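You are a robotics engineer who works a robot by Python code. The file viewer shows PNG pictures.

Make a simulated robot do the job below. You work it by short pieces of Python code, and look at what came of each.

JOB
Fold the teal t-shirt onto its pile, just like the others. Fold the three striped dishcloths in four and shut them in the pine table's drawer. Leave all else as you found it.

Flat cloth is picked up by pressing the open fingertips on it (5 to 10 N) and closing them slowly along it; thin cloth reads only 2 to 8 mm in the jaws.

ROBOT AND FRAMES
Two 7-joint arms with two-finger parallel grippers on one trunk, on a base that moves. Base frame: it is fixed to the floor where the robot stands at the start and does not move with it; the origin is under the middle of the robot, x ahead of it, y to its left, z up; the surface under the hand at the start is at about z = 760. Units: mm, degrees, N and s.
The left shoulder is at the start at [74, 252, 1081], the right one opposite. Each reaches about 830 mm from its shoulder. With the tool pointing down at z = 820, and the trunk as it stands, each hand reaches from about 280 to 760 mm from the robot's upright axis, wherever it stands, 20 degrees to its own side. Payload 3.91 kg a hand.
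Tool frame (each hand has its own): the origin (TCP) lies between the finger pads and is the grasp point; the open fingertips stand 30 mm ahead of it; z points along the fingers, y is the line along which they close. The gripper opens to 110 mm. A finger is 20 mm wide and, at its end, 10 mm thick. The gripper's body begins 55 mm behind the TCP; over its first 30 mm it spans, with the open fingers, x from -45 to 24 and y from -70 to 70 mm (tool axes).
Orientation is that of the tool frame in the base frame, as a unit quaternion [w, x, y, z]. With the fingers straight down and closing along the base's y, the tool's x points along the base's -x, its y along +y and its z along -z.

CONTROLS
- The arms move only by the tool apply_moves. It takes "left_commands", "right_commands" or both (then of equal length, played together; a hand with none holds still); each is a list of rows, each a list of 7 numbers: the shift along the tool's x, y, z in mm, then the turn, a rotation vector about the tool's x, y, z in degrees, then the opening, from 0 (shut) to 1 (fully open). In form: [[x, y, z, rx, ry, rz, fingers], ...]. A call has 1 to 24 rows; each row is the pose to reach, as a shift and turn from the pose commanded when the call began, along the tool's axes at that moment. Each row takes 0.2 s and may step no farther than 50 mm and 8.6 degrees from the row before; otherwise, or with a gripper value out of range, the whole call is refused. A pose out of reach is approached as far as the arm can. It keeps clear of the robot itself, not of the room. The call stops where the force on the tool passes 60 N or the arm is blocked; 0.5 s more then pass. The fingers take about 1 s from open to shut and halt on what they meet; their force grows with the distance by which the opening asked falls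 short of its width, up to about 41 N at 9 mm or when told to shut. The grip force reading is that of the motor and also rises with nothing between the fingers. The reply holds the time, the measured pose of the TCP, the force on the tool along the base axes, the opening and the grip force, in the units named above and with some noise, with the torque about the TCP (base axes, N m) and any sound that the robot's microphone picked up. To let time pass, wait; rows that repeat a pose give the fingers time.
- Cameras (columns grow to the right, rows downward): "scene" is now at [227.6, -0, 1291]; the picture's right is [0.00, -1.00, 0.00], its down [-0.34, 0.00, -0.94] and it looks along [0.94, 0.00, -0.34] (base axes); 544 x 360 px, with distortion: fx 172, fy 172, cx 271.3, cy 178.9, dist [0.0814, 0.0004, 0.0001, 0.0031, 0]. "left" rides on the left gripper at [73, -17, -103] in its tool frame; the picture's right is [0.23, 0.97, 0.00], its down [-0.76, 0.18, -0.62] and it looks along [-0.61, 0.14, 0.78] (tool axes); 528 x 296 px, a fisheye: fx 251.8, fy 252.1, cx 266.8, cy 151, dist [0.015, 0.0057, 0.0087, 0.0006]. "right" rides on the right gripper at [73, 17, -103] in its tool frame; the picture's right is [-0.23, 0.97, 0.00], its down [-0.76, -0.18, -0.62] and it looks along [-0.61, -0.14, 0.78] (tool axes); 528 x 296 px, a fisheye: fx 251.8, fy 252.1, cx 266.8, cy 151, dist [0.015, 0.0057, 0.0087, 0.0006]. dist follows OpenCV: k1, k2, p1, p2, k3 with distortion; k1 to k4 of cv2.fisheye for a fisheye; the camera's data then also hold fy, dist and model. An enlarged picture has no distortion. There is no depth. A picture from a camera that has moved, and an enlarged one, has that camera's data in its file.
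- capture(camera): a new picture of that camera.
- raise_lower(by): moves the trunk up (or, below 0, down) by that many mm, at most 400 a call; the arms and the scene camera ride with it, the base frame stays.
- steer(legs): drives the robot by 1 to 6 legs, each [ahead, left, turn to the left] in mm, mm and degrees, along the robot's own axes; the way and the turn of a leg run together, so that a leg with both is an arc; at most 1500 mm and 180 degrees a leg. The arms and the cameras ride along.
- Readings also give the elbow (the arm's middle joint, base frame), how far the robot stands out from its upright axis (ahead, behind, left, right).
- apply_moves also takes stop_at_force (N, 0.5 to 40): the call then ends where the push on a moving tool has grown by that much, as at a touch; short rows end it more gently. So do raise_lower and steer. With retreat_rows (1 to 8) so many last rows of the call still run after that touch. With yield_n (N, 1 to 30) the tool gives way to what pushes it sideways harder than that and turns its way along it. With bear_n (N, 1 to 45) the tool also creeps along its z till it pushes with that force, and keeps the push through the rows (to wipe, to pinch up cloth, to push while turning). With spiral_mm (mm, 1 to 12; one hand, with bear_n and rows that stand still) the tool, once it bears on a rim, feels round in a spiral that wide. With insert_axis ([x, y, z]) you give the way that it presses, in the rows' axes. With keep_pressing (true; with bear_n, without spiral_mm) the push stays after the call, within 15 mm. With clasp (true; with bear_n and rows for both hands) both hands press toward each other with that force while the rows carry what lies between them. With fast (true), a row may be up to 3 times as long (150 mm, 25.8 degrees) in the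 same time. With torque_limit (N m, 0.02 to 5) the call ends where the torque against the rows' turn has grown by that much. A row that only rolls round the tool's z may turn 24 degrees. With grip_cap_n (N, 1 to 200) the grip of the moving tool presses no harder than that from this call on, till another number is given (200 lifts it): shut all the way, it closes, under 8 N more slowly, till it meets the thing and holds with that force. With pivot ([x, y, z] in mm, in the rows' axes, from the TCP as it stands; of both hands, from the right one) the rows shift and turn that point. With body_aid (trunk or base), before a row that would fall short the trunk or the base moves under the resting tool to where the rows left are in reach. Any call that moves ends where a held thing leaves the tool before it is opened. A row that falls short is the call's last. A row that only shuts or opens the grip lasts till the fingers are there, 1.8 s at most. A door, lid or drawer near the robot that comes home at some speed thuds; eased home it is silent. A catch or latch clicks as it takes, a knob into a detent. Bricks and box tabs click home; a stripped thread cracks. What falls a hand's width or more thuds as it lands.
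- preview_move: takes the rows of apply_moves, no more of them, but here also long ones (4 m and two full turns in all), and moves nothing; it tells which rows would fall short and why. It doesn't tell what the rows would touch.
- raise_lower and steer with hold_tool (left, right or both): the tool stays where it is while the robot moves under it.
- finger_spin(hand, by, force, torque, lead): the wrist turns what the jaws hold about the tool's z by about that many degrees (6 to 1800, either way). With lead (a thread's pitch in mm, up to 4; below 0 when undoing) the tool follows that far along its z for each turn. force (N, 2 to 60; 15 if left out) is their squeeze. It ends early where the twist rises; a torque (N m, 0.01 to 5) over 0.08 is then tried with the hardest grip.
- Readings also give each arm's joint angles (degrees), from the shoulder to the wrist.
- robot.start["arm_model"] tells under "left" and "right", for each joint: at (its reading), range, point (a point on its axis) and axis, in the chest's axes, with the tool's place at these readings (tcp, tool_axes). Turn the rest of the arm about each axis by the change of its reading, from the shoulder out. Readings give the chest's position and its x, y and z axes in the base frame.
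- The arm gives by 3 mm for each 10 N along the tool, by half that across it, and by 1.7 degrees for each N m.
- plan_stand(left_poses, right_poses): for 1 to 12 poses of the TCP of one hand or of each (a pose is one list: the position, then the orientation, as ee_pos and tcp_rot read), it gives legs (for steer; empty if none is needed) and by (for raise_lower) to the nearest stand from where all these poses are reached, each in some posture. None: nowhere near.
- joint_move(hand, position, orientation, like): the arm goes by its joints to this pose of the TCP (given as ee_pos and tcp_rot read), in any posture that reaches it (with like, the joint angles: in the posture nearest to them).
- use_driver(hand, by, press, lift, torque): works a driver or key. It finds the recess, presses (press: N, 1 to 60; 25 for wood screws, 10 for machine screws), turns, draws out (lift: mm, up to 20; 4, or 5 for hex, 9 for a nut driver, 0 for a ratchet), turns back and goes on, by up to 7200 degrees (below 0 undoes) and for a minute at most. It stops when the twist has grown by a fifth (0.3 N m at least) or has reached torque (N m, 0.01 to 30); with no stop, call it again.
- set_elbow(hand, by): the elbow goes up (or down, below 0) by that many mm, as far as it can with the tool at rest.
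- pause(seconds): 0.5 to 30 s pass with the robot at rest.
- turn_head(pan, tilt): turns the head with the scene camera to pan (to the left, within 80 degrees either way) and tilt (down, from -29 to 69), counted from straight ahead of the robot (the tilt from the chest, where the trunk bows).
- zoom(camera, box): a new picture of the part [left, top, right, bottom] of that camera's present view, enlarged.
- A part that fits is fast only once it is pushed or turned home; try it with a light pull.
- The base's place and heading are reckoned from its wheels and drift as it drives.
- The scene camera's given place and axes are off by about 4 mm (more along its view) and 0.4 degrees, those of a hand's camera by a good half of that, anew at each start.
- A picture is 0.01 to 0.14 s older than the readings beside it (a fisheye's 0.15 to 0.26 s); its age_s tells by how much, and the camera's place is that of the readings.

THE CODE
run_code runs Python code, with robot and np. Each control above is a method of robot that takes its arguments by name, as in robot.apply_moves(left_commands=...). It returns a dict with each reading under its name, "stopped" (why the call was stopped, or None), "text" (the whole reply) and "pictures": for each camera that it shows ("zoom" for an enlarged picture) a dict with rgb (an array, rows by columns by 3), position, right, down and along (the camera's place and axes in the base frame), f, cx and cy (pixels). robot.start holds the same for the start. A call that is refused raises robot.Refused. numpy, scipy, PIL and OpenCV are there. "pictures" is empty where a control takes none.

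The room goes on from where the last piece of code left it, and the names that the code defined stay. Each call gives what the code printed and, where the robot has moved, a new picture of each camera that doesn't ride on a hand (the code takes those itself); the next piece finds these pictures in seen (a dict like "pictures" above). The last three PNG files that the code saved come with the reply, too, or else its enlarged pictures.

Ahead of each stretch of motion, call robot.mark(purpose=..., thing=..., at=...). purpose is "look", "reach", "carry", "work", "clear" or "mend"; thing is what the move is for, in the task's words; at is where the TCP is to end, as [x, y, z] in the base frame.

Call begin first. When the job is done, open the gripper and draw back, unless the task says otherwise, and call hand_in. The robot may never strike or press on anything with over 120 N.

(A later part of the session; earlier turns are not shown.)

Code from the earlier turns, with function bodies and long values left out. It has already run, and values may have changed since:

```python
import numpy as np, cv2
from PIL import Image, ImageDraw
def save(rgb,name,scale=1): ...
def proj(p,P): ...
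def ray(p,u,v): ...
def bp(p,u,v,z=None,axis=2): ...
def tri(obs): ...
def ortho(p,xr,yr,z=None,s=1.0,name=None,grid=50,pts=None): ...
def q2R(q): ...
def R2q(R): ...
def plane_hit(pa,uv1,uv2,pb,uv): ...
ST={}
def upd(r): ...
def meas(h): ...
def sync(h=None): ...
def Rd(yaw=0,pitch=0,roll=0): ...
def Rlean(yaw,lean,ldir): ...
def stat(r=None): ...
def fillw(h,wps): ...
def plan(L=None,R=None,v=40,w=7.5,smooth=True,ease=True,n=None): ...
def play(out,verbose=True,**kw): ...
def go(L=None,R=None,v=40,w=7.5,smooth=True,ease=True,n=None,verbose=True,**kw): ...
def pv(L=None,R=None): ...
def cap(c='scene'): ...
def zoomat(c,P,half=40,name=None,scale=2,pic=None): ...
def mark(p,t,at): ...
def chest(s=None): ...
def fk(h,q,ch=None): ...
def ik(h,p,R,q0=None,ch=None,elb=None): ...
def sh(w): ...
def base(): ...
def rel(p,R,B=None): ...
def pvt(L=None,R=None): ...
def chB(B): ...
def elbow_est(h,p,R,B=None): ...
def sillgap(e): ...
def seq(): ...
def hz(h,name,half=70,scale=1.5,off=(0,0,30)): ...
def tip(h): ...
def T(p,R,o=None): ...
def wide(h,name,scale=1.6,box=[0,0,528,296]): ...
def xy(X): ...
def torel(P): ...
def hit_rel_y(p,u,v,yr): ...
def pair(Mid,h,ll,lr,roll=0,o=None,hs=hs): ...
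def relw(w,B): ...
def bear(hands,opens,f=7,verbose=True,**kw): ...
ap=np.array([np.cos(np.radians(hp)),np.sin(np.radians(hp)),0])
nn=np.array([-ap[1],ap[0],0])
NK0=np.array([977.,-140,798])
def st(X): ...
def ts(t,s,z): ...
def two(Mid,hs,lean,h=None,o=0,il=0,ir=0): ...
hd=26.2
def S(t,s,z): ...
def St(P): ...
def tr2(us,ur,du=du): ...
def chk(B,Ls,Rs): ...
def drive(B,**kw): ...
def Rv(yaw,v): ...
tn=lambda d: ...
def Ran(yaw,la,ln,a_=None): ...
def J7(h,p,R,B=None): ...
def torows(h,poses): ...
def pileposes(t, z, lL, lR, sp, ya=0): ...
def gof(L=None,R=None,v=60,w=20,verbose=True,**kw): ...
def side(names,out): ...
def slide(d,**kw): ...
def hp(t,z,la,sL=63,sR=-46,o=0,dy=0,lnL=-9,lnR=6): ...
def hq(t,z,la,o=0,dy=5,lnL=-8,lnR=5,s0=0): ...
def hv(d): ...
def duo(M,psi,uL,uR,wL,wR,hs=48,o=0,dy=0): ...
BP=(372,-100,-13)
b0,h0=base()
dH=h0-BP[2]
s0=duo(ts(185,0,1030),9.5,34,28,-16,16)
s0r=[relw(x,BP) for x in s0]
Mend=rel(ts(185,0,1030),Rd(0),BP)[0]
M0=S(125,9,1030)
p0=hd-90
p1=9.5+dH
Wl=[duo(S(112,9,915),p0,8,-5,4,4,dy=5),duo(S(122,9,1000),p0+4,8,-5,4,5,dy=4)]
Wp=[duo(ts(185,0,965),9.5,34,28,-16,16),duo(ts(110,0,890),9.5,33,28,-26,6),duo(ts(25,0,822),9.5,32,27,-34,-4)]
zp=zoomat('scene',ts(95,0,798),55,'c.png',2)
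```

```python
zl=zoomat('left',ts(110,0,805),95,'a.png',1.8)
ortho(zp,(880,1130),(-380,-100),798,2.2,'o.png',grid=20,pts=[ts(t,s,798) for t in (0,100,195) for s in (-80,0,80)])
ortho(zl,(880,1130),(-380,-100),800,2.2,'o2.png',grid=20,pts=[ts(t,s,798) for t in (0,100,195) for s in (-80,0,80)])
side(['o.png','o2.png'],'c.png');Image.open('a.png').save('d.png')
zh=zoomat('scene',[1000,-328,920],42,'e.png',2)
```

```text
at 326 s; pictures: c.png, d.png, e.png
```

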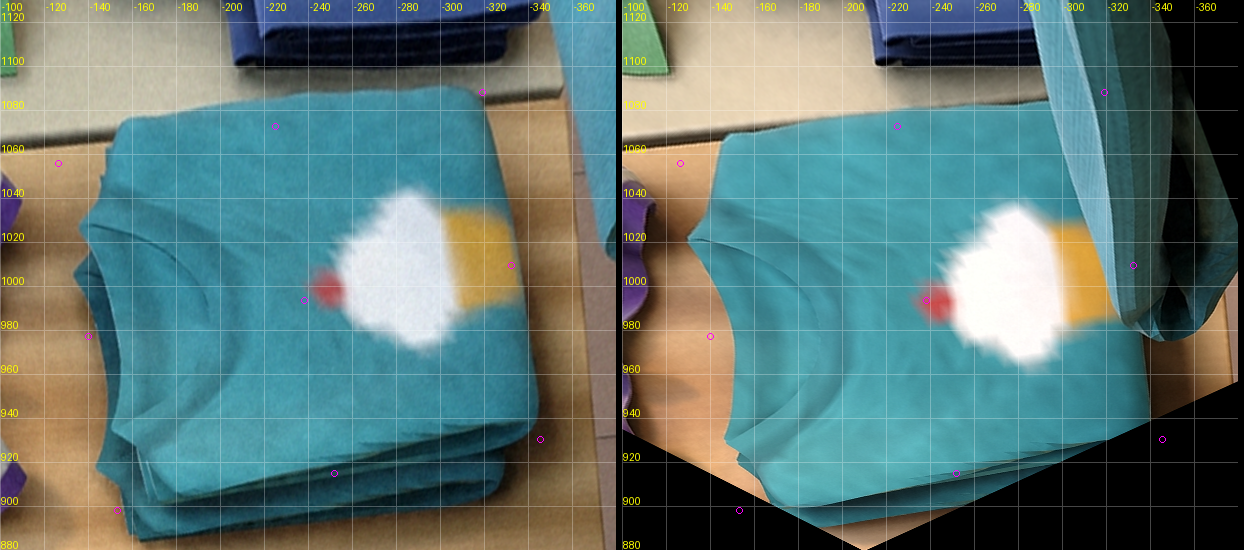

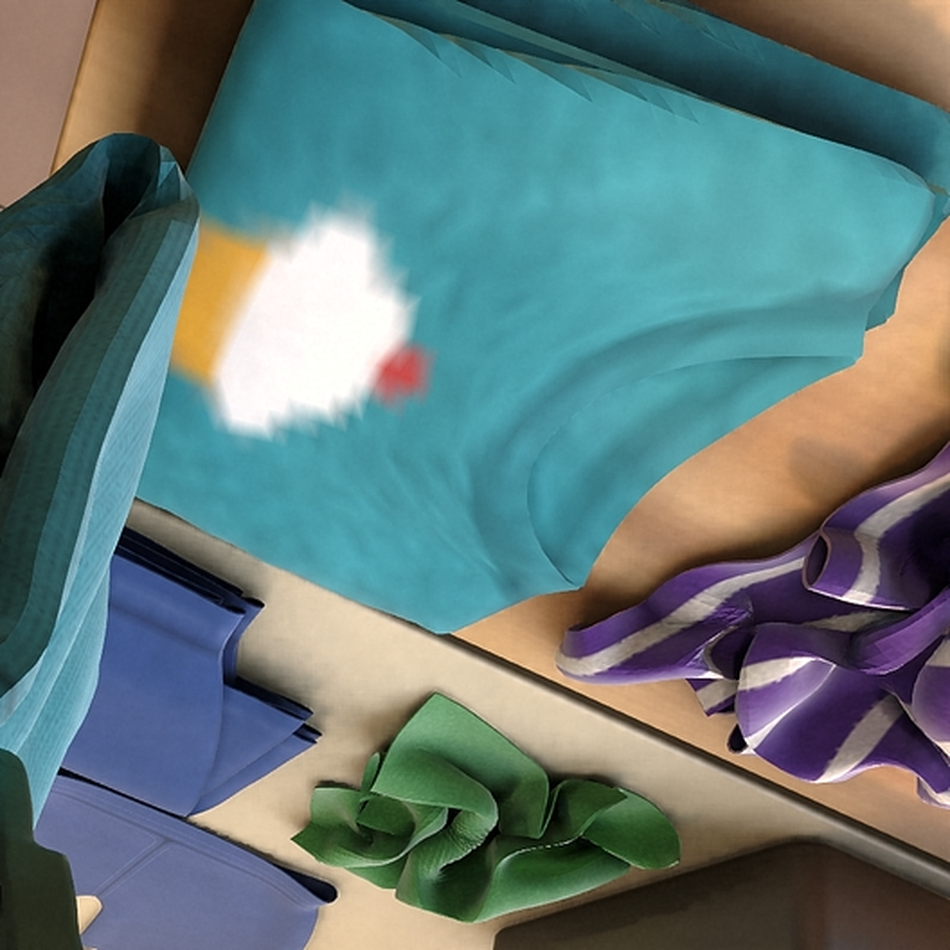

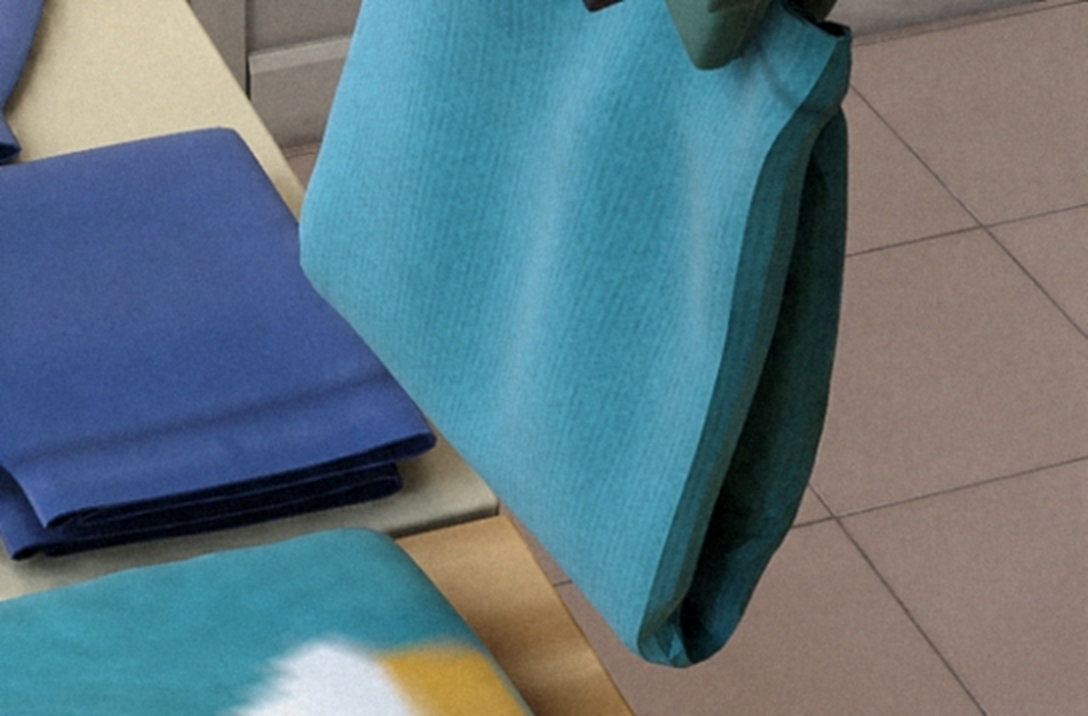

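```python
def Pt(P): d=np.asarray(P,float)-NK0;return np.array([d@ap,d@nn,P[2]]).round(1)
X,e=tri([(zh,678/2,664/2),(zl,135/1.8,135/1.8)]);print(X,e,Pt(X))
print(Pt(tip('L')),Pt(tip('R')))
# far lower corner: assume same height
P=bp(zh,303/2,262/2,X[2]+6);print(Pt(P))
for nm,us,ul in [('neck near',(340,525),(860,358)),('neck far',(263,338),(580,588)),('cherry',(578,341),(402,372))]:
    Y,e=tri([(zp,us[0]/2,us[1]/2),(zl,ul[0]/1.8,ul[1]/1.8)]);print(nm,Pt(Y),e)
```

```text
[ 945.73545939 -351.40285154  862.69641443] [1.9, 1.9] [203.3 -65.7 862.7]
[ 188.2  -54.6 1030.1] [ 188.9   42.  1026.4]
[183.6 119.2 868.7]
neck near [  2.8 -51.3 807.1] [0.1, 0.1]
neck far [  3.3  37.3 810.7] [0.0, 0.0]
cherry [106.2  -8.3 810.2] [0.5, 0.5]
at 326 s; pictures: none, as the robot has not moved
```

```python
Wp=[duo(ts(170,-19,977),9.5,34,28,-16,16),duo(ts(148,-16,953),9.5,34,28,-20,12),duo(ts(102,-10,912),9.5,33,28,-26,6)]
We=[duo(ts(62,-6,868),9.5,32,27,-31,0),duo(ts(38,-5,836),9.5,32,27,-35,-5)]
t=pvt(L=[w[0] for w in Wp+We],R=[w[1] for w in Wp+We]);print(t)
if 'every' in t:
    mark('carry','folded t-shirt onto its pile',We[-1][1][0])
    go(L=[w[0] for w in Wp],R=[w[1] for w in Wp],v=18)
    zp=zoomat('scene',ts(120,0,830),48,'c.png',2)
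    zl=wide('L','a2.png',1.1);zr=wide('R','b.png',1.1);side(['a2.png','b.png'],'d.png');Image.open('c.png').save('e.png')
```

```text
every row is in reach
L [ 922.  -243.   932.4] z [ 0.56 -0.28 -0.78] y [-0.05  0.93 -0.37] F [0.1, 0.7, 0.1] gap 6.0 5.4 elb [838.1, 118.9, 1073.0] J [118, 17, -88, 103, 50, -80, 112]
R [1019.6 -238.   932.5] z [ 0.44  0.17 -0.88] y [ 0.18 -0.98 -0.09] F [-0.4, 0.1, 0.0] gap 6.9 5.5 elb [701.1, -468.0, 1063.0] J [115, 9, -79, 70, -110, 72, 37]
t 328.4 base [371.2, -100.5, -13.8] out [710.0, 310.0, 370.0, 350.0] trunk [-350.0, 165.0] chest [428.0, -113.4, 1096.1] head [0.0, 51.9]
at 329 s; pictures: scene, b.png, d.png, e.png
```

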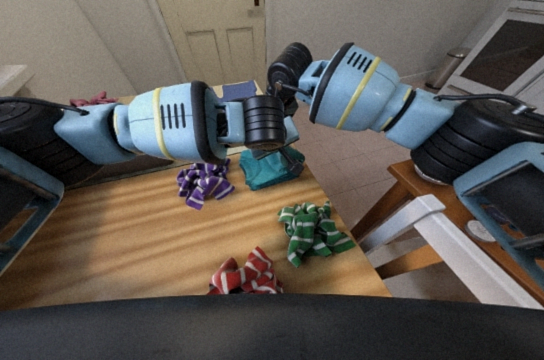

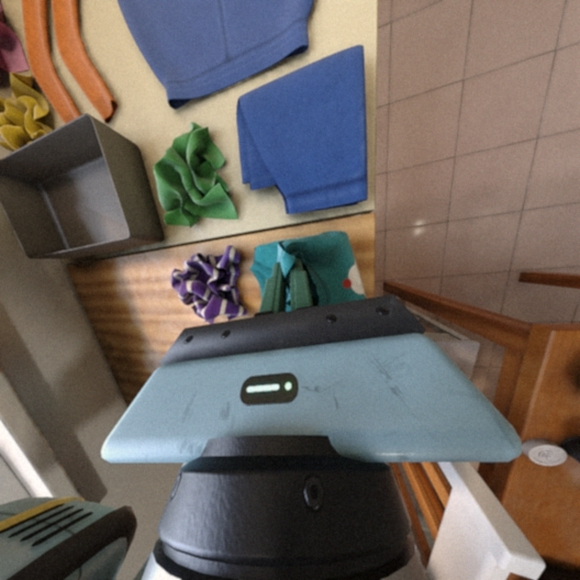

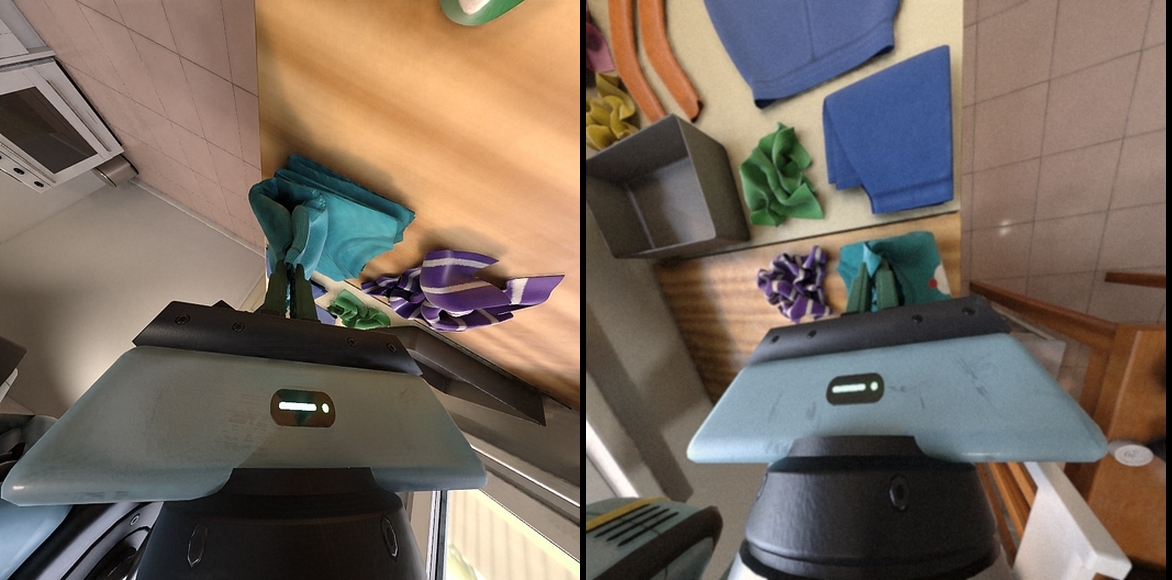

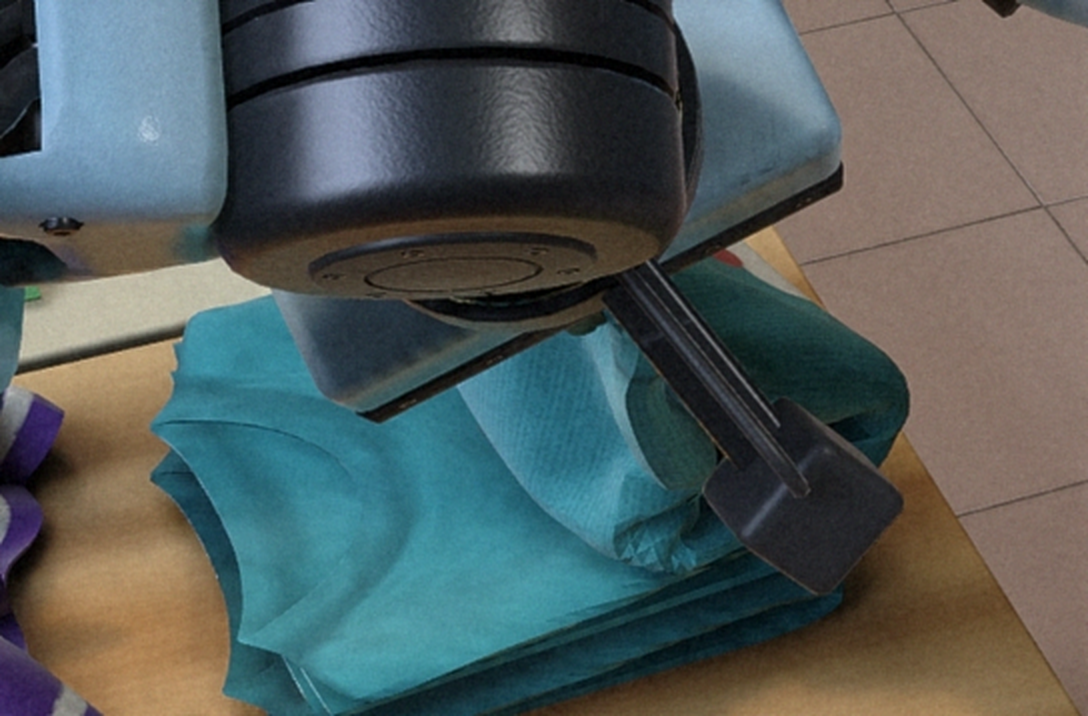

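```python
go(L=[w[0] for w in We],R=[w[1] for w in We],v=16)
zp=zoomat('scene',ts(120,0,820),48,'c.png',2)
zl=zoomat('left',ts(120,-30,815),125,'a.png',1.7);zr=zoomat('right',ts(110,30,815),110,'b.png',1.7);Image.open('c.png').save('e.png')
```

```text
L [ 916.7 -174.9  855.5] z [ 0.53 -0.43 -0.73] y [-0.01  0.86 -0.51] F [0.2, 0.4, 0.1] gap 6.0 5.6 elb [820.2, 214.1, 1020.8] J [108, 33, -92, 115, 37, -65, 115]
R [1013.4 -170.   857.6] z [ 0.46  0.   -0.89] y [ 0.15 -0.99  0.08] F [-0.2, 0.2, 0.4] gap 6.9 4.9 elb [714.2, -395.1, 1038.9] J [112, -2, -87, 63, -120, 72, 46]
t 330.7 base [371.2, -100.5, -13.8] out [680.0, 310.0, 470.0, 310.0] trunk [-350.0, 165.0] chest [428.0, -113.4, 1095.8] head [0.0, 51.9]
at 331 s; pictures: scene, a.png, b.png, e.png
```

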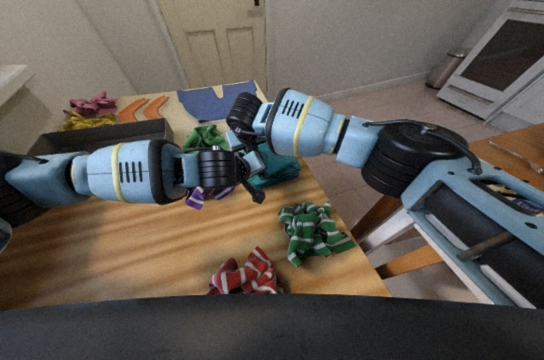

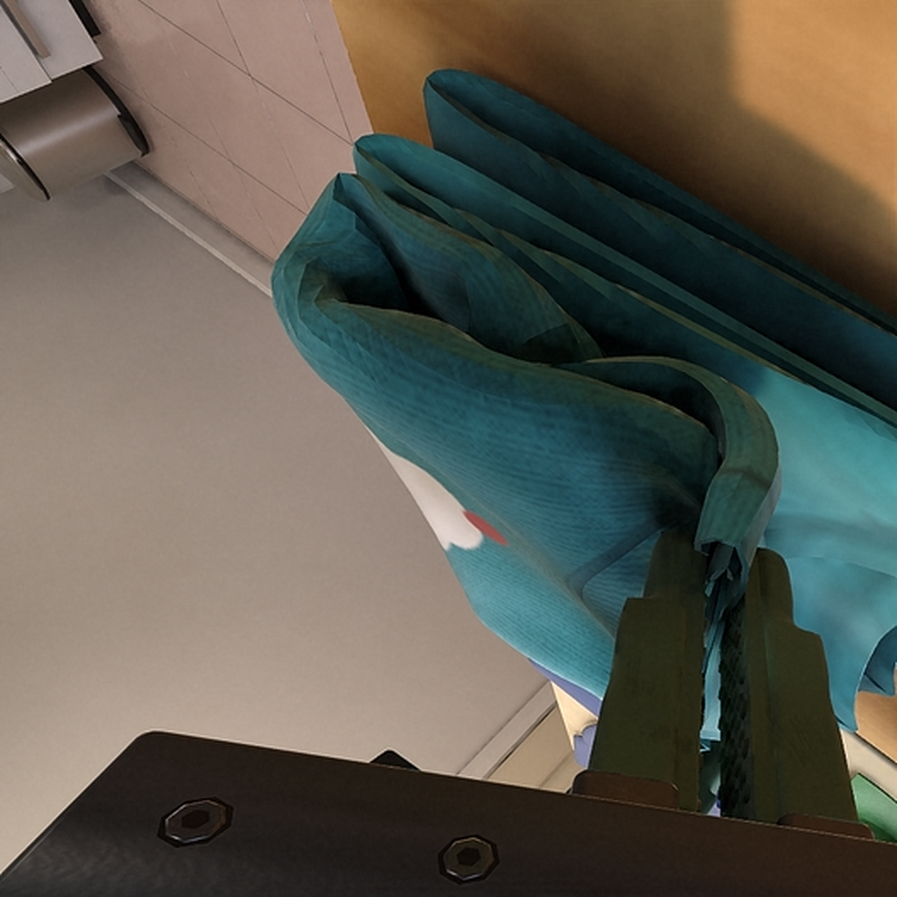

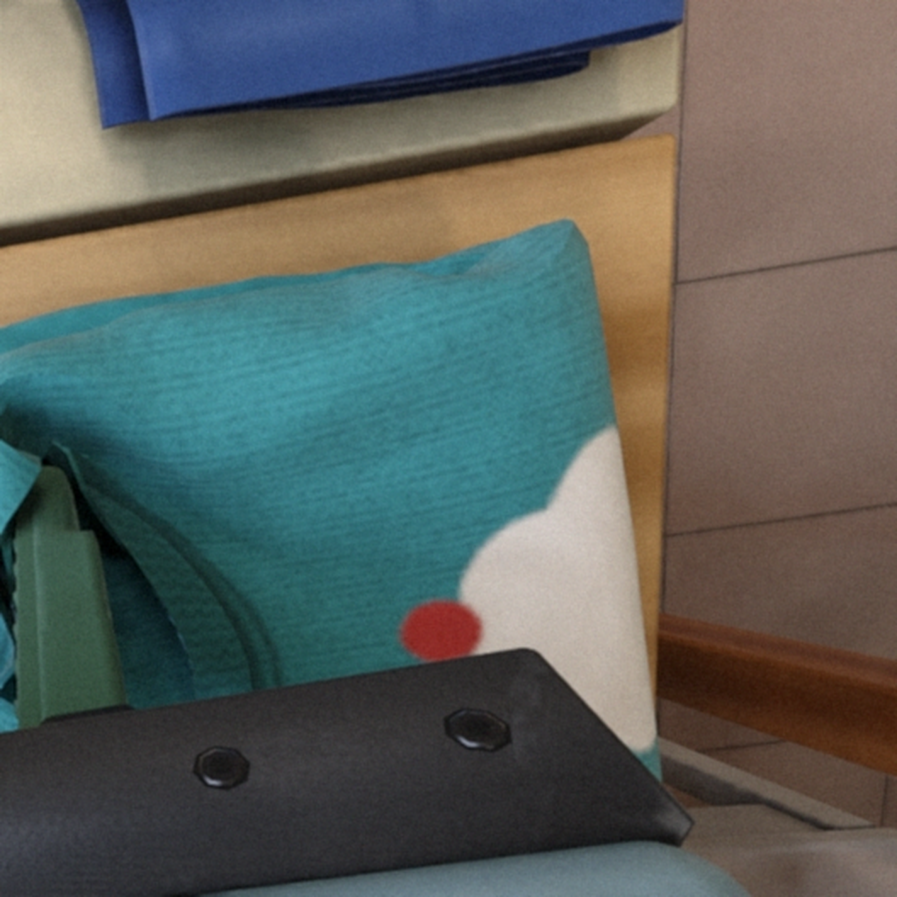

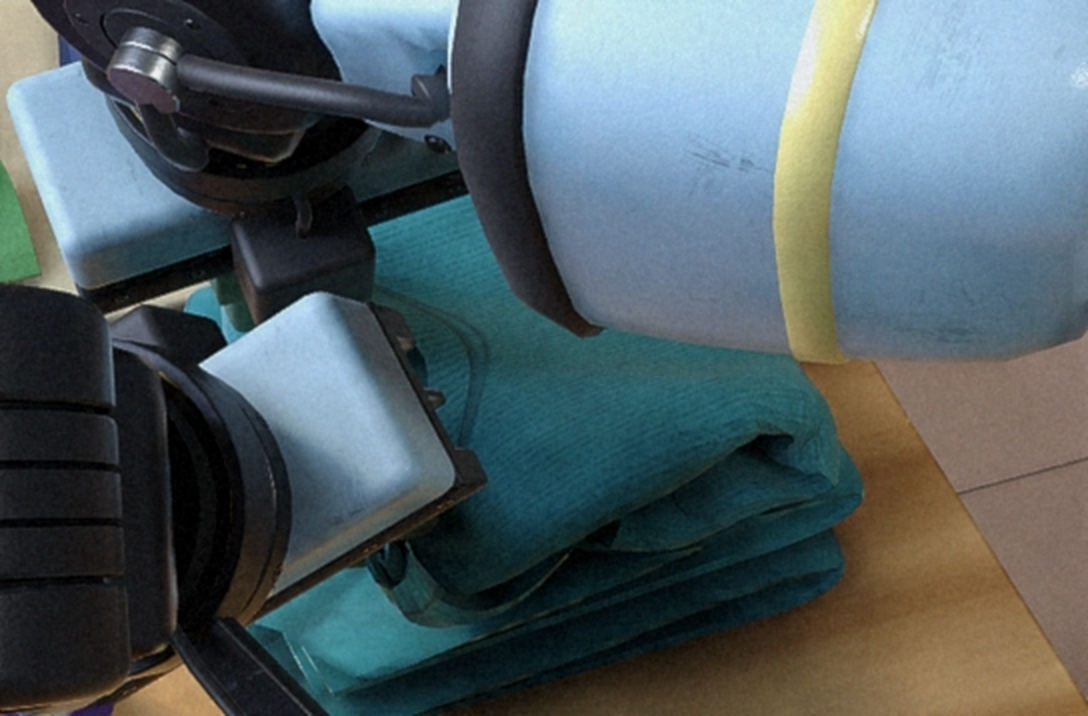

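```python
k=1.7
X,e=tri([(zl,487/k,527/k),(zr,440/k,631/k)]);print('cherry',Pt(X),e)
X,e=tri([(zl,338/k,174/k),(zp,836/2,482/2)]);print('near fold corner low',Pt(X),e)
X,e=tri([(zl,312/k,303/k),(zp,788/2,440/2)]);print('near fold corner inner',Pt(X),e)
X,e=tri([(zl,357/k,142/k),(zp,862/2,490/2)]);print('pile fold corner',Pt(X),e)
for z_ in (825,840):
    print(z_,'far fold corner',Pt(bp(zr,570/k,221/k,z_)),'fold mid',Pt(bp(zr,640/k,630/k,z_)),'far shoulder',Pt(bp(zr,0,375/k,z_)),'neckline',Pt(bp(zr,190/k,690/k,z_)))
print('pile far edge',Pt(bp(zr,0,330/k,800)),Pt(bp(zr,250/k,277/k,800)))
print(Pt(tip('L')),Pt(tip('R')))
```

```text
cherry [124.5   1.2 838.3] [1.4, 1.4]
near fold corner low [181.6 -71.9 810.3] [1.8, 1.8]
near fold corner inner [159.1 -69.6 840.4] [6.6, 6.6]
pile fold corner [196.3 -67.  794.1] [1.0, 1.0]
825 far fold corner [165.2  80.  825. ] fold mid [175.  -11.8 825. ] far shoulder [ 41.6  76.6 825. ] neckline [ 70.6  -4.4 825. ]
840 far fold corner [153.8  77.2 840. ] fold mid [162.7  -6.  840. ] far shoulder [ 41.8  74.1 840. ] neckline [6.8e+01 7.0e-01 8.4e+02]
pile far edge [ 43.7  91.5 800. ] [107.3  89.6 800. ]
[ 38. -53. 836.] [ 38.  43. 833.]
at 331 s; pictures: none, as the robot has not moved
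```

```python
def dd(t,z,o): return duo(ts(t,-5,z),9.5,32,27,-35,-5,o=o)
go(L=[dd(31,833,0)[0]],R=[dd(31,833,0)[1]],v=6,verbose=False)
mark('clear','teal t-shirt',ts(-40,-50,930))
W=[dd(31,833,0.1),dd(30,834,0.17),dd(25,840,0.22),dd(15,853,0.25),dd(0,872,0.26),dd(-18,895,0.26)]
play({'L':[w[0] for w in W],'R':[w[1] for w in W]},verbose=False)
Lw=[T([860,-20,935],Rd(5,26,-20),0.3),T([760,80,930],Rd(0,12,-8),0.3)]
Rw=[T([985,-135,935],Rv(-168,tn(27)*nn),0.3),T([900,-260,945],Rv(-150,tn(20)*nn),0.3)]
print(pvt(L=Lw,R=Rw))
go(L=Lw,R=Rw,v=38)
zp=zoomat('scene',ts(95,0,815),40,'c.png',2)
ortho(zp,(880,1130),(-380,-100),825,2.2,'o.png',grid=20,pts=[ts(t,s,825) for t in (0,100,195) for s in (-85,-5,75)])
zr=zoomat('right',ts(95,0,815),115,'b.png',1.7)
```

```text
left: row 2 (row 2: joint 4 at its end (1 is at the shoulder); short by 91.0 mm and 12.0 degrees
off L 88.0 11.5
off R 102.7 11.1
STOP None ['left hand out of reach, approached as far as the arm can: row 6 (row 6: joint 4 at its end (1 is at the shoulder); short by 12.0 mm and 1.0 degrees)', "left joints allow a turn about the tool's z of: [260.0, -80.0]", "right joints allow a turn about the tool's z of: [160.0, -210.0]", 'stops so far: 1']
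L [819.2  24.2 957.6] z [ 0.36 -0.25 -0.9 ] y [ 0.04  0.97 -0.25] F [0.0, 0.6, 0.1] gap 30.9 0.0 elb [724.1, 378.0, 1102.9] J [126, 67, -85, 143, 77, -79, 91]
R [ 944.4 -174.   966.2] z [ 0.4   0.08 -0.91] y [ 0.32 -0.94  0.06] F [-0.2, 0.6, 0.2] gap 30.9 0.0 elb [707.9, -447.8, 1088.8] J [120, 6, -80, 84, -110, 84, 43]
t 336.2 base [371.2, -100.5, -13.8] out [620.0, 310.0, 610.0, 320.0] trunk [-350.0, 165.0] chest [428.1, -113.7, 1096.0] head [0.0, 51.9]
at 336 s; pictures: scene, c.png, o.png, b.png
```

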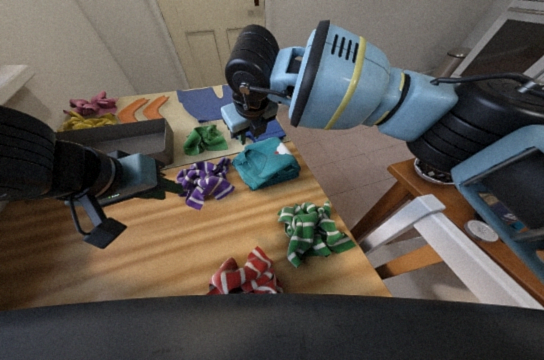

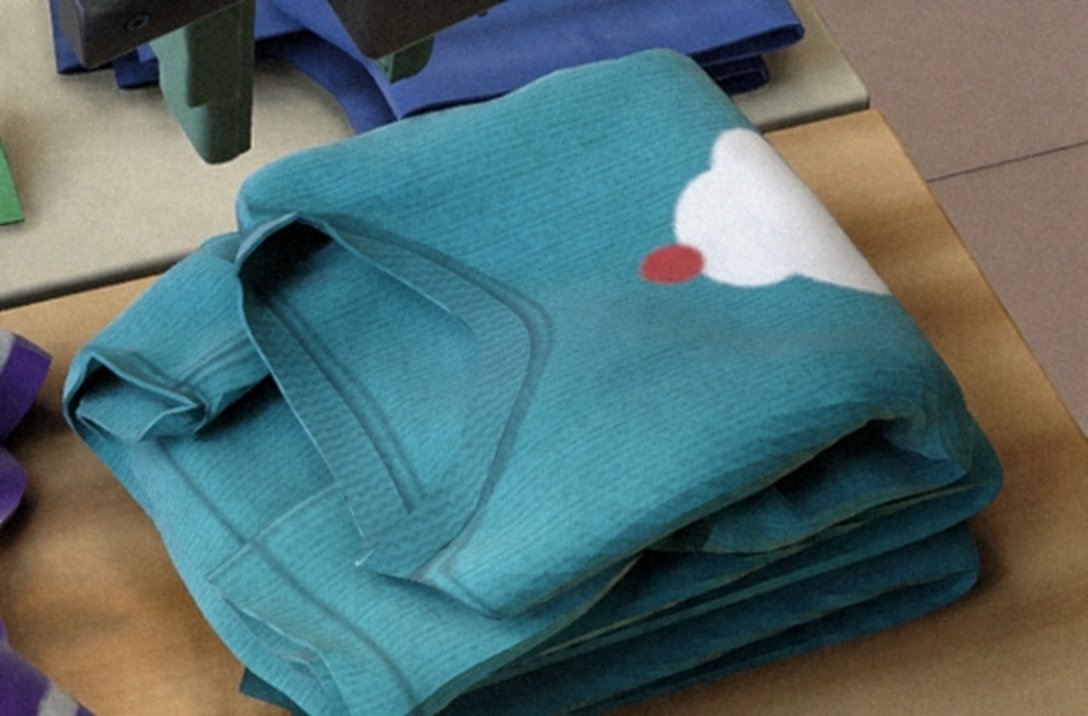

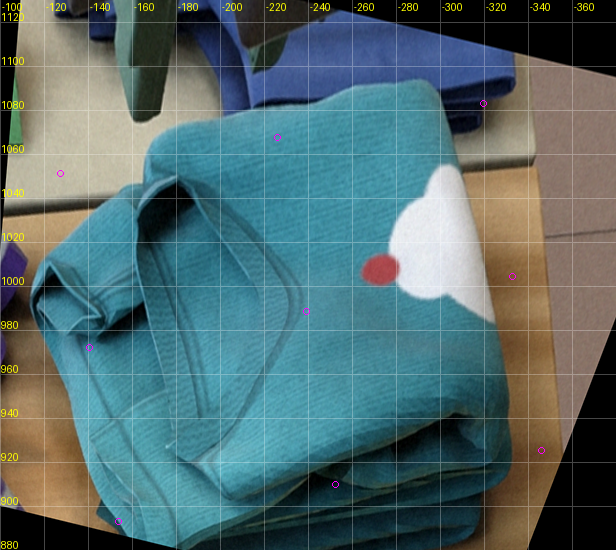

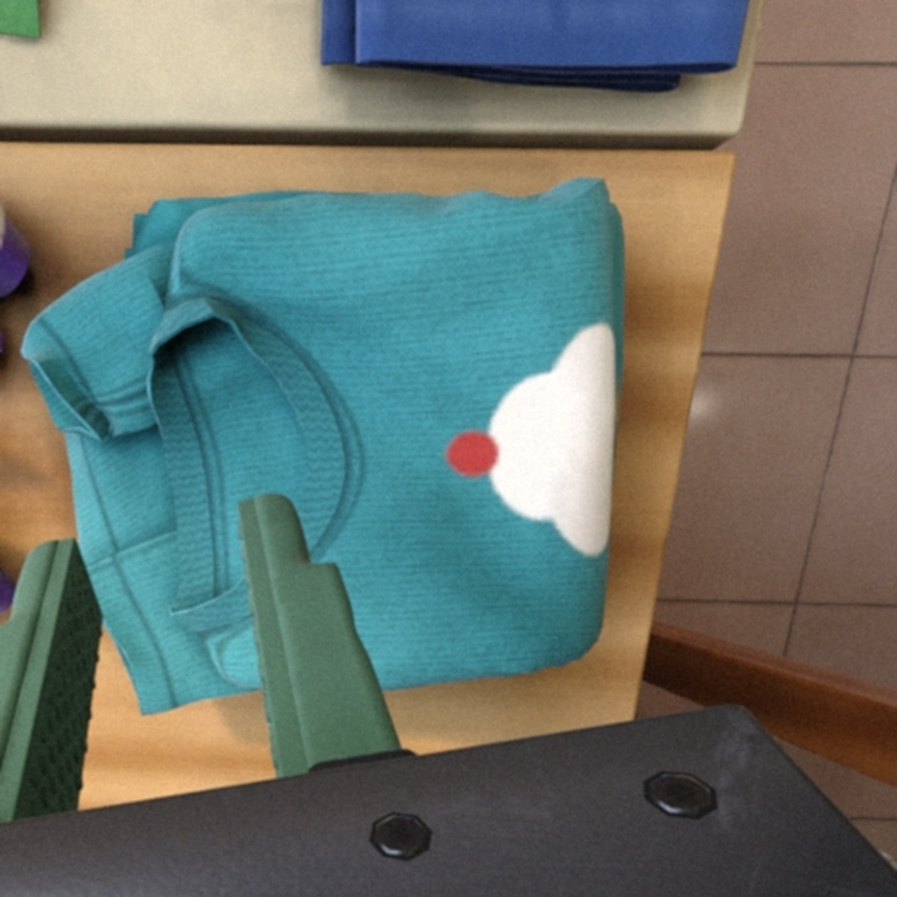

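```python
k=1.7
F=[('cherry',(672,264),(472,453)),('neck near',(360,563),(172,612)),('collar far peak',(293,214),(207,298)),('collar far corner',(238,262),(150,350)),('hem far corner',(82,350),(25,335)),('hem flap end',(203,410),(108,432)),('near flap edge',(210,582),(88,567)),('print near end',(893,294),(597,555)),('print far end',(735,128),(595,324)),('near shoulder',(498,615),(232,680))]
for nm,us,ur in F:
    X,e=tri([(zp,us[0]/2,us[1]/2),(zr,ur[0]/k,ur[1]/k)]);print(nm,Pt(X),e)
for nm,ur,z_ in [('hem near corner',(142,712),806),('fold far',(603,180),835),('fold near',(598,645),830),('pile far fold',(622,235),795),('pile far hem',(135,215),795),('far shoulder',(190,215),825)]:
    print(nm,Pt(bp(zr,ur[0]/k,ur[1]/k,z_)))
zp2=zoomat('scene',ts(60,-20,810),34,'a.png',2)
zl=wide('L','b.png',1.6)
```

```text
cherry [127.8  -2.2 834.8] [3.5, 3.5]
neck near [ 25.4 -53.3 823.2] [2.6, 2.6]
collar far peak [ 42.4  45.4 844.1] [4.2, 4.2]
collar far corner [ 24.1  31.  847.1] [3.8, 3.8]
hem far corner [-17.8  40.8 824.9] [4.7, 4.7]
hem flap end [  6.   10.  822.1] [2.9, 2.9]
near flap edge [ -6.6 -36.6 813.1] [1.8, 1.8]
print near end [171.8 -37.  837. ] [4.6, 4.6]
print far end [162.7  34.9 838. ] [3.8, 3.8]
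near shoulder [ 48.1 -80.2 822.6] [4.1, 4.1]
hem near corner [  8.4 -95.5 806. ]
fold far [158.5  75.3 835. ]
fold near [173.6 -69.  830. ]
pile far fold [186.4  71.2 795. ]
pile far hem [ 14.6  86.2 795. ]
far shoulder [ 34.1  75.5 825. ]
at 336 s; pictures: a.png, b.png
```

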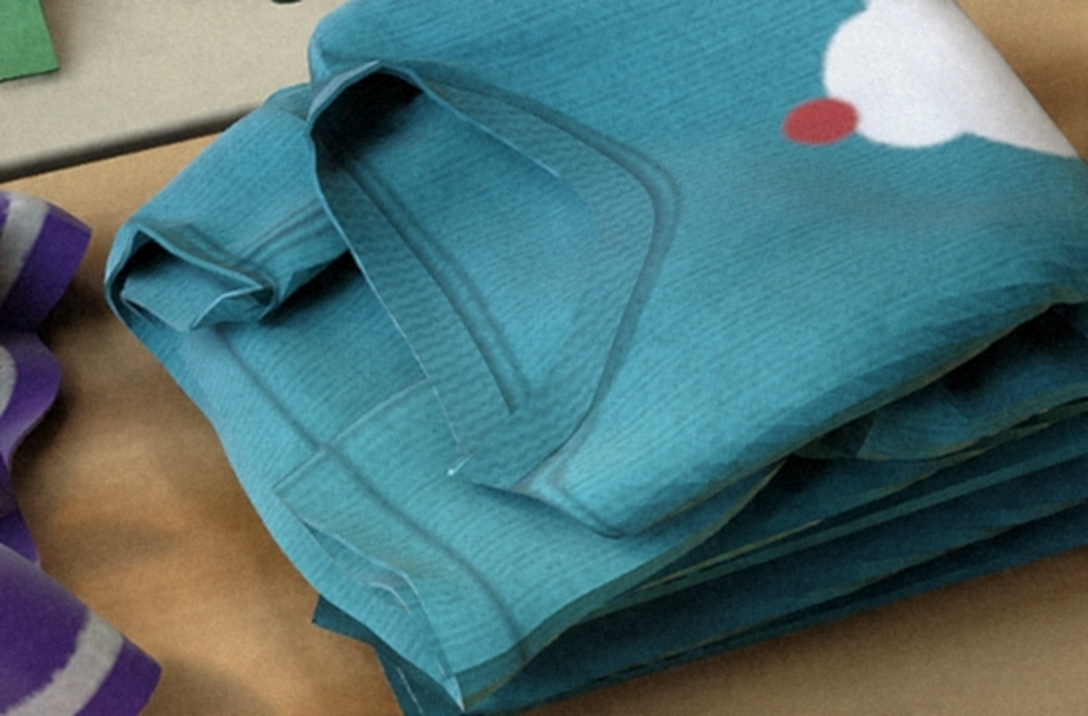

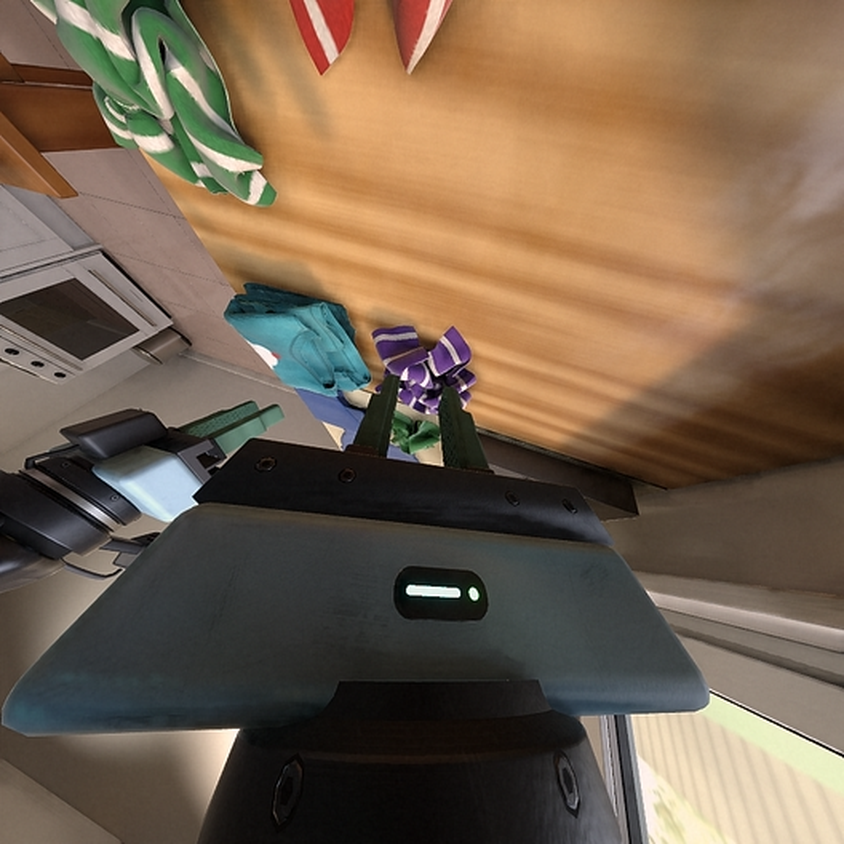

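```python
RLc=Rv(9.5,tn(14)*nn+tn(38)*ap);RRf=Rv(9.5-180,tn(16)*nn-tn(36)*ap)
preL=T(ts(-8,-8,880),RLc,0.3);preR=T(ts(215,-5,880),RRf,0.45)
midR=T(ts(130,-10,935),Rv(-166,tn(20)*nn-tn(18)*ap),0.38)
gL=T(ts(36,0,835),RLc,0.3);gR=T(ts(160,-5,822),RRf,0.45)
t=pvt(L=[T(ts(-90,-60,915),Rv(7,tn(18)*nn+tn(28)*ap),0.3),preL,gL],R=[midR,preR,gR]);print(t)
b0,h0=base();chk((b0[0],b0[1],h0),[preL,gL],[preR,gR])
for w in (preR,gR,T(ts(190,-5,820),RRf,0)): q,ep,ea,el=ik('R',w[0],w[1]);print(q.round(),el.round())
for w in (preL,gL,T(ts(-15,0,850),RLc,0)): q,ep,ea,el=ik('L',w[0],w[1]);print(q.round(),el.round(),sillgap(el))
```

```text
every row is in reach
(np.float64(371.2), np.float64(-100.5), -13.8) L d426 w(497,214) sg210 | L d461 w(522,177) sg242 | R d608 w(682,-227) | R d596 w(661,-176)
[105.  18. -58.  49. -84.  84.   2.] [ 675. -514. 1015.]
[ 99.  16. -61.  55. -87.  76.   6.] [ 671. -500.  979.]
[100.  17. -60.  50. -86.  78.   1.] [ 670. -504.  983.]
[111.  46. -85. 108.  73. -52.  88.] [ 799.  279. 1048.] 201.08465479262696
[107.  37. -86.  99.  68. -49.  89.] [ 814.  236. 1023.] 234.37422048485865
[109.  46. -86. 106.  72. -49.  86.] [ 796.  283. 1035.] 192.323591279804
at 336 s; pictures: scene
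```

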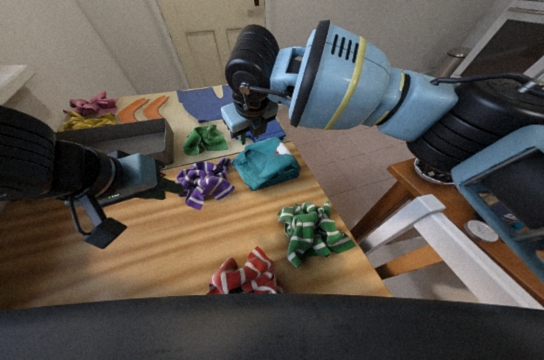

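```python
mark('mend','square up the t-shirt on its pile',preL[0])
r=upd(robot.set_elbow(hand='right',by=90));sync();print(ST['right_elbow'])
Lw=[T(ts(-90,-60,915),Rv(7,tn(18)*nn+tn(28)*ap),0.3),preL];Rw=[midR,preR]
t=pvt(L=Lw,R=Rw);print(t)
if 'every' in t:
    go(L=Lw,R=Rw,v=38)
    zl=zoomat('left',ts(35,0,830),90,'a.png',1.7);zp=zoomat('scene',ts(60,-10,820),34,'c.png',2);zr2=zoomat('right',ts(150,0,825),110,'b.png',1.7)
```

```text
[695.0, -439.0, 1184.1]
every row is in reach
L [ 959.3 -119.3  901.2] z [ 0.29 -0.56 -0.77] y [-0.06  0.8  -0.6 ] F [0.0, 0.2, 0.0] gap 30.9 0.0 elb [800.1, 278.2, 1053.0] J [113, 45, -86, 107, 73, -51, 88]
R [1004.6 -368.3  901. ] z [ 0.12  0.6  -0.79] y [ 0.21 -0.79 -0.57] F [-0.9, -0.3, -0.9] gap 49.8 0.1 elb [675.9, -525.9, 1062.1] J [116, 20, -86, 48, -58, 73, -1]
t 339.6 base [371.2, -100.5, -13.8] out [780.0, 310.0, 530.0, 410.0] trunk [-350.0, 165.0] chest [428.0, -113.5, 1095.9] head [0.0, 51.9]
at 340 s; pictures: scene, a.png, c.png, b.png
```

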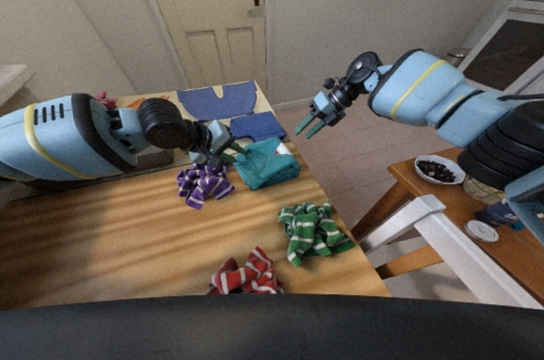

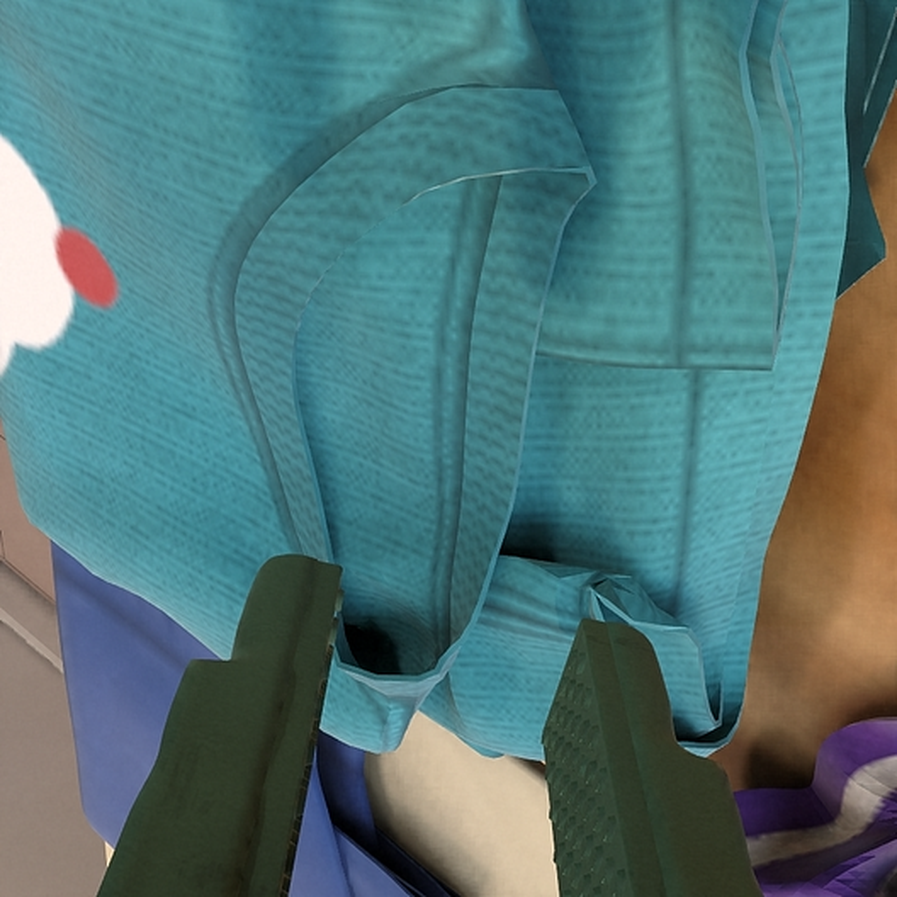

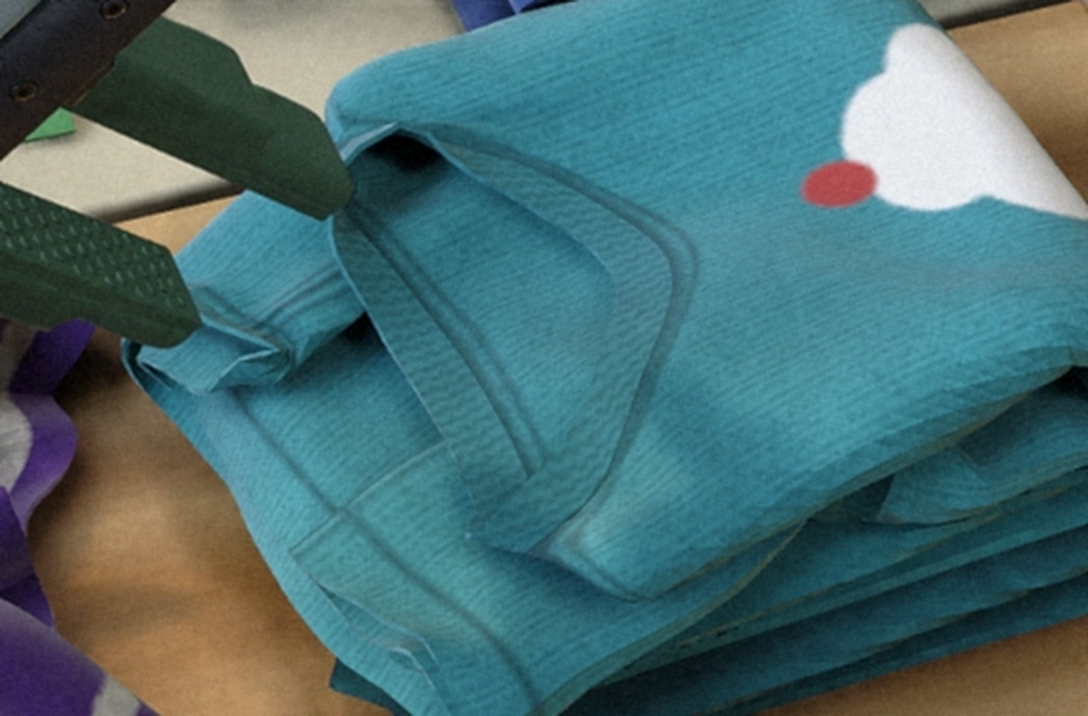

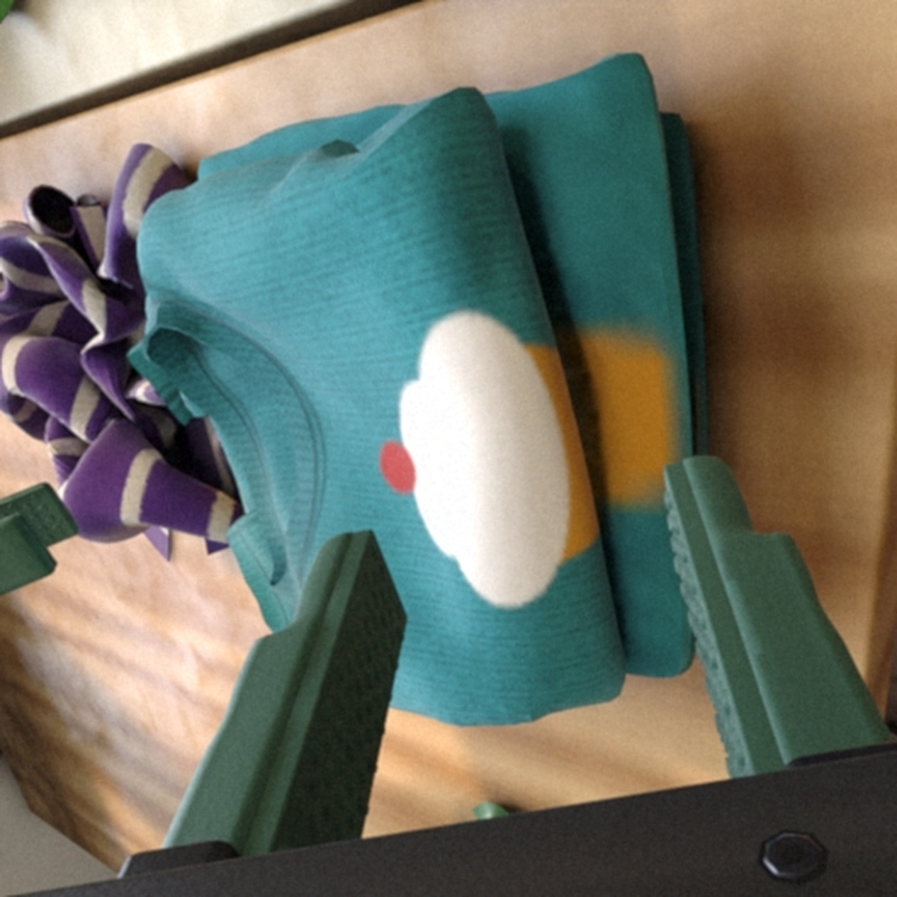

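```python
k=1.7
pL_,RL_=meas('L');g=ST['left_finger_gap']/2
for sg,ul,us in ((-1,(342,568),(322,218)),(1,(582,620),(200,328))):
    Q=pL_+RL_.apply([10,sg*g,29]);o,d=ray(zl,ul[0]/k,ul[1]/k);Qf=o+d*((Q-o)@d);print(sg,Pt(Q),Pt(Qf),(proj(zp,Qf)*2).round(),us)
for nm,us,ul in [('neck near',(470,535),(592,180)),('cherry',(840,184),(87,268)),('flap edge',(290,552),(772,368)),('band stitch',(527,478),(500,177)),('flap end',(292,365),(590,612))]:
    X,e=tri([(zp,us[0]/2,us[1]/2),(zl,ul[0]/k,ul[1]/k)]);print(nm,Pt(X),e)
EL=[(570,215),(540,320),(522,420),(510,520),(490,590),(445,668)]
for us in [(460,480),(440,430),(410,375),(380,335),(355,285),(333,240)]:
    for i in range(len(EL)-1):
        X=plane_hit(zl,np.array(EL[i])/k,np.array(EL[i+1])/k,zp,np.array(us)/2);v=proj(zl,X)[1]*k
        if EL[i][1]-2<=v<=EL[i+1][1]+2: print('band',Pt(X))
for nm,u1,u2 in [('cherry',(472,453),(398,467)),('far fold',(603,180),(470,88))]:
    X,e=tri([(zr,u1[0]/k,u1[1]/k),(zr2,u2[0]/k,u2[1]/k)]);print('R',nm,Pt(X),e)
```

```text
-1 [  7.1 -19.3 886.1] [  7.9 -17.3 888.9] [275. 205.] (322, 218)
1 [-17.5 -17.2 867.5] [-18.9 -14.9 868.7] [150. 312.] (200, 328)
neck near [ 30.  -44.2 810.4] [0.6, 0.6]
cherry [133.9   3.1 833.1] [2.4, 2.4]
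flap edge [ -4.8 -23.2 796.5] [1.8, 1.8]
band stitch [ 44.1 -40.5 817.1] [1.3, 1.3]
flap end [ 17.2  50.5 780.6] [4.2, 4.2]
band [ 33.8 -27.3 808.8]
band [ 34.7 -11.6 808. ]
band [ 34.1   6.7 807.3]
band [ 31.5  18.8 809.2]
band [ 30.9  34.1 810.7]
band [ 29.4  42.7 817.4]
R cherry [125.9  -1.7 829.6] [0.0, 0.0]
R far fold [165.3  79.3 821.1] [0.6, 0.6]
at 340 s; pictures: none, as the robot has not moved
```

```python
du=np.array([44,13])
for nm,us,ul in [('neck near',(470,535),(592,180)),('cherry',(840,184),(87,268)),('flap edge',(290,552),(772,368)),('band stitch',(527,478),(500,177)),('far corner',(333,225),(445,672)),('far peak',(398,127),(345,668))]:
    X,e=tri([(zp,*((us-du)/2)),(zl,ul[0]/k,ul[1]/k)]);print(nm,Pt(X),e)
for us in [(460,480),(440,430),(410,375),(380,335),(355,285),(333,240)]:
    for i in range(len(EL)-1):
        X=plane_hit(zl,np.array(EL[i])/k,np.array(EL[i+1])/k,zp,(np.array(us)-du)/2);v=proj(zl,X)[1]*k
        if EL[i][1]-2<=v<=EL[i+1][1]+2: print('band',Pt(X))
print(Pt(np.array(zl['position'])),Pt(np.array(zp['position'])))
for z_ in (815,825,835): print(z_,[Pt(bp(zl,u/k,v/k,z_)).tolist() for u,v in EL])
```

```text
neck near [ 20.  -50.5 826.8] [0.3, 0.3]
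cherry [121.1  -2.6 843.8] [0.4, 0.4]
flap edge [-13.6 -34.1 818.9] [0.6, 0.6]
band stitch [ 33.6 -46.6 832.3] [1.3, 1.3]
far corner [ 19.4  36.8 838.9] [3.0, 3.0]
far peak [ 39.   46.2 848.7] [0.6, 0.6]
band [ 23.1 -35.4 826.5]
band [ 23.9 -20.3 825.7]
band [ 23.2  -2.4 825. ]
band [ 20.6   9.1 827. ]
band [ 20.6   9.1 827.1]
band [ 19.6  22.2 830.2]
band [ 17.8  28.1 838.9]
[ -68.4 -106.2  977.4] [ -57.1 -397.6 1247.4]
815 [[29.3, -40.1, 815.0], [30.7, -22.1, 815.0], [30.0, -3.1, 815.0], [27.7, 18.2, 815.0], [28.8, 36.9, 815.0], [36.4, 65.4, 815.0]]
825 [[23.3, -44.2, 825.0], [24.6, -27.3, 825.0], [23.9, -9.4, 825.0], [21.8, 10.6, 825.0], [22.8, 28.1, 825.0], [29.9, 54.8, 825.0]]
835 [[17.3, -48.3, 835.0], [18.5, -32.4, 835.0], [17.9, -15.8, 835.0], [15.9, 2.9, 835.0], [16.8, 19.3, 835.0], [23.5, 44.3, 835.0]]
at 340 s; pictures: none, as the robot has not moved
```

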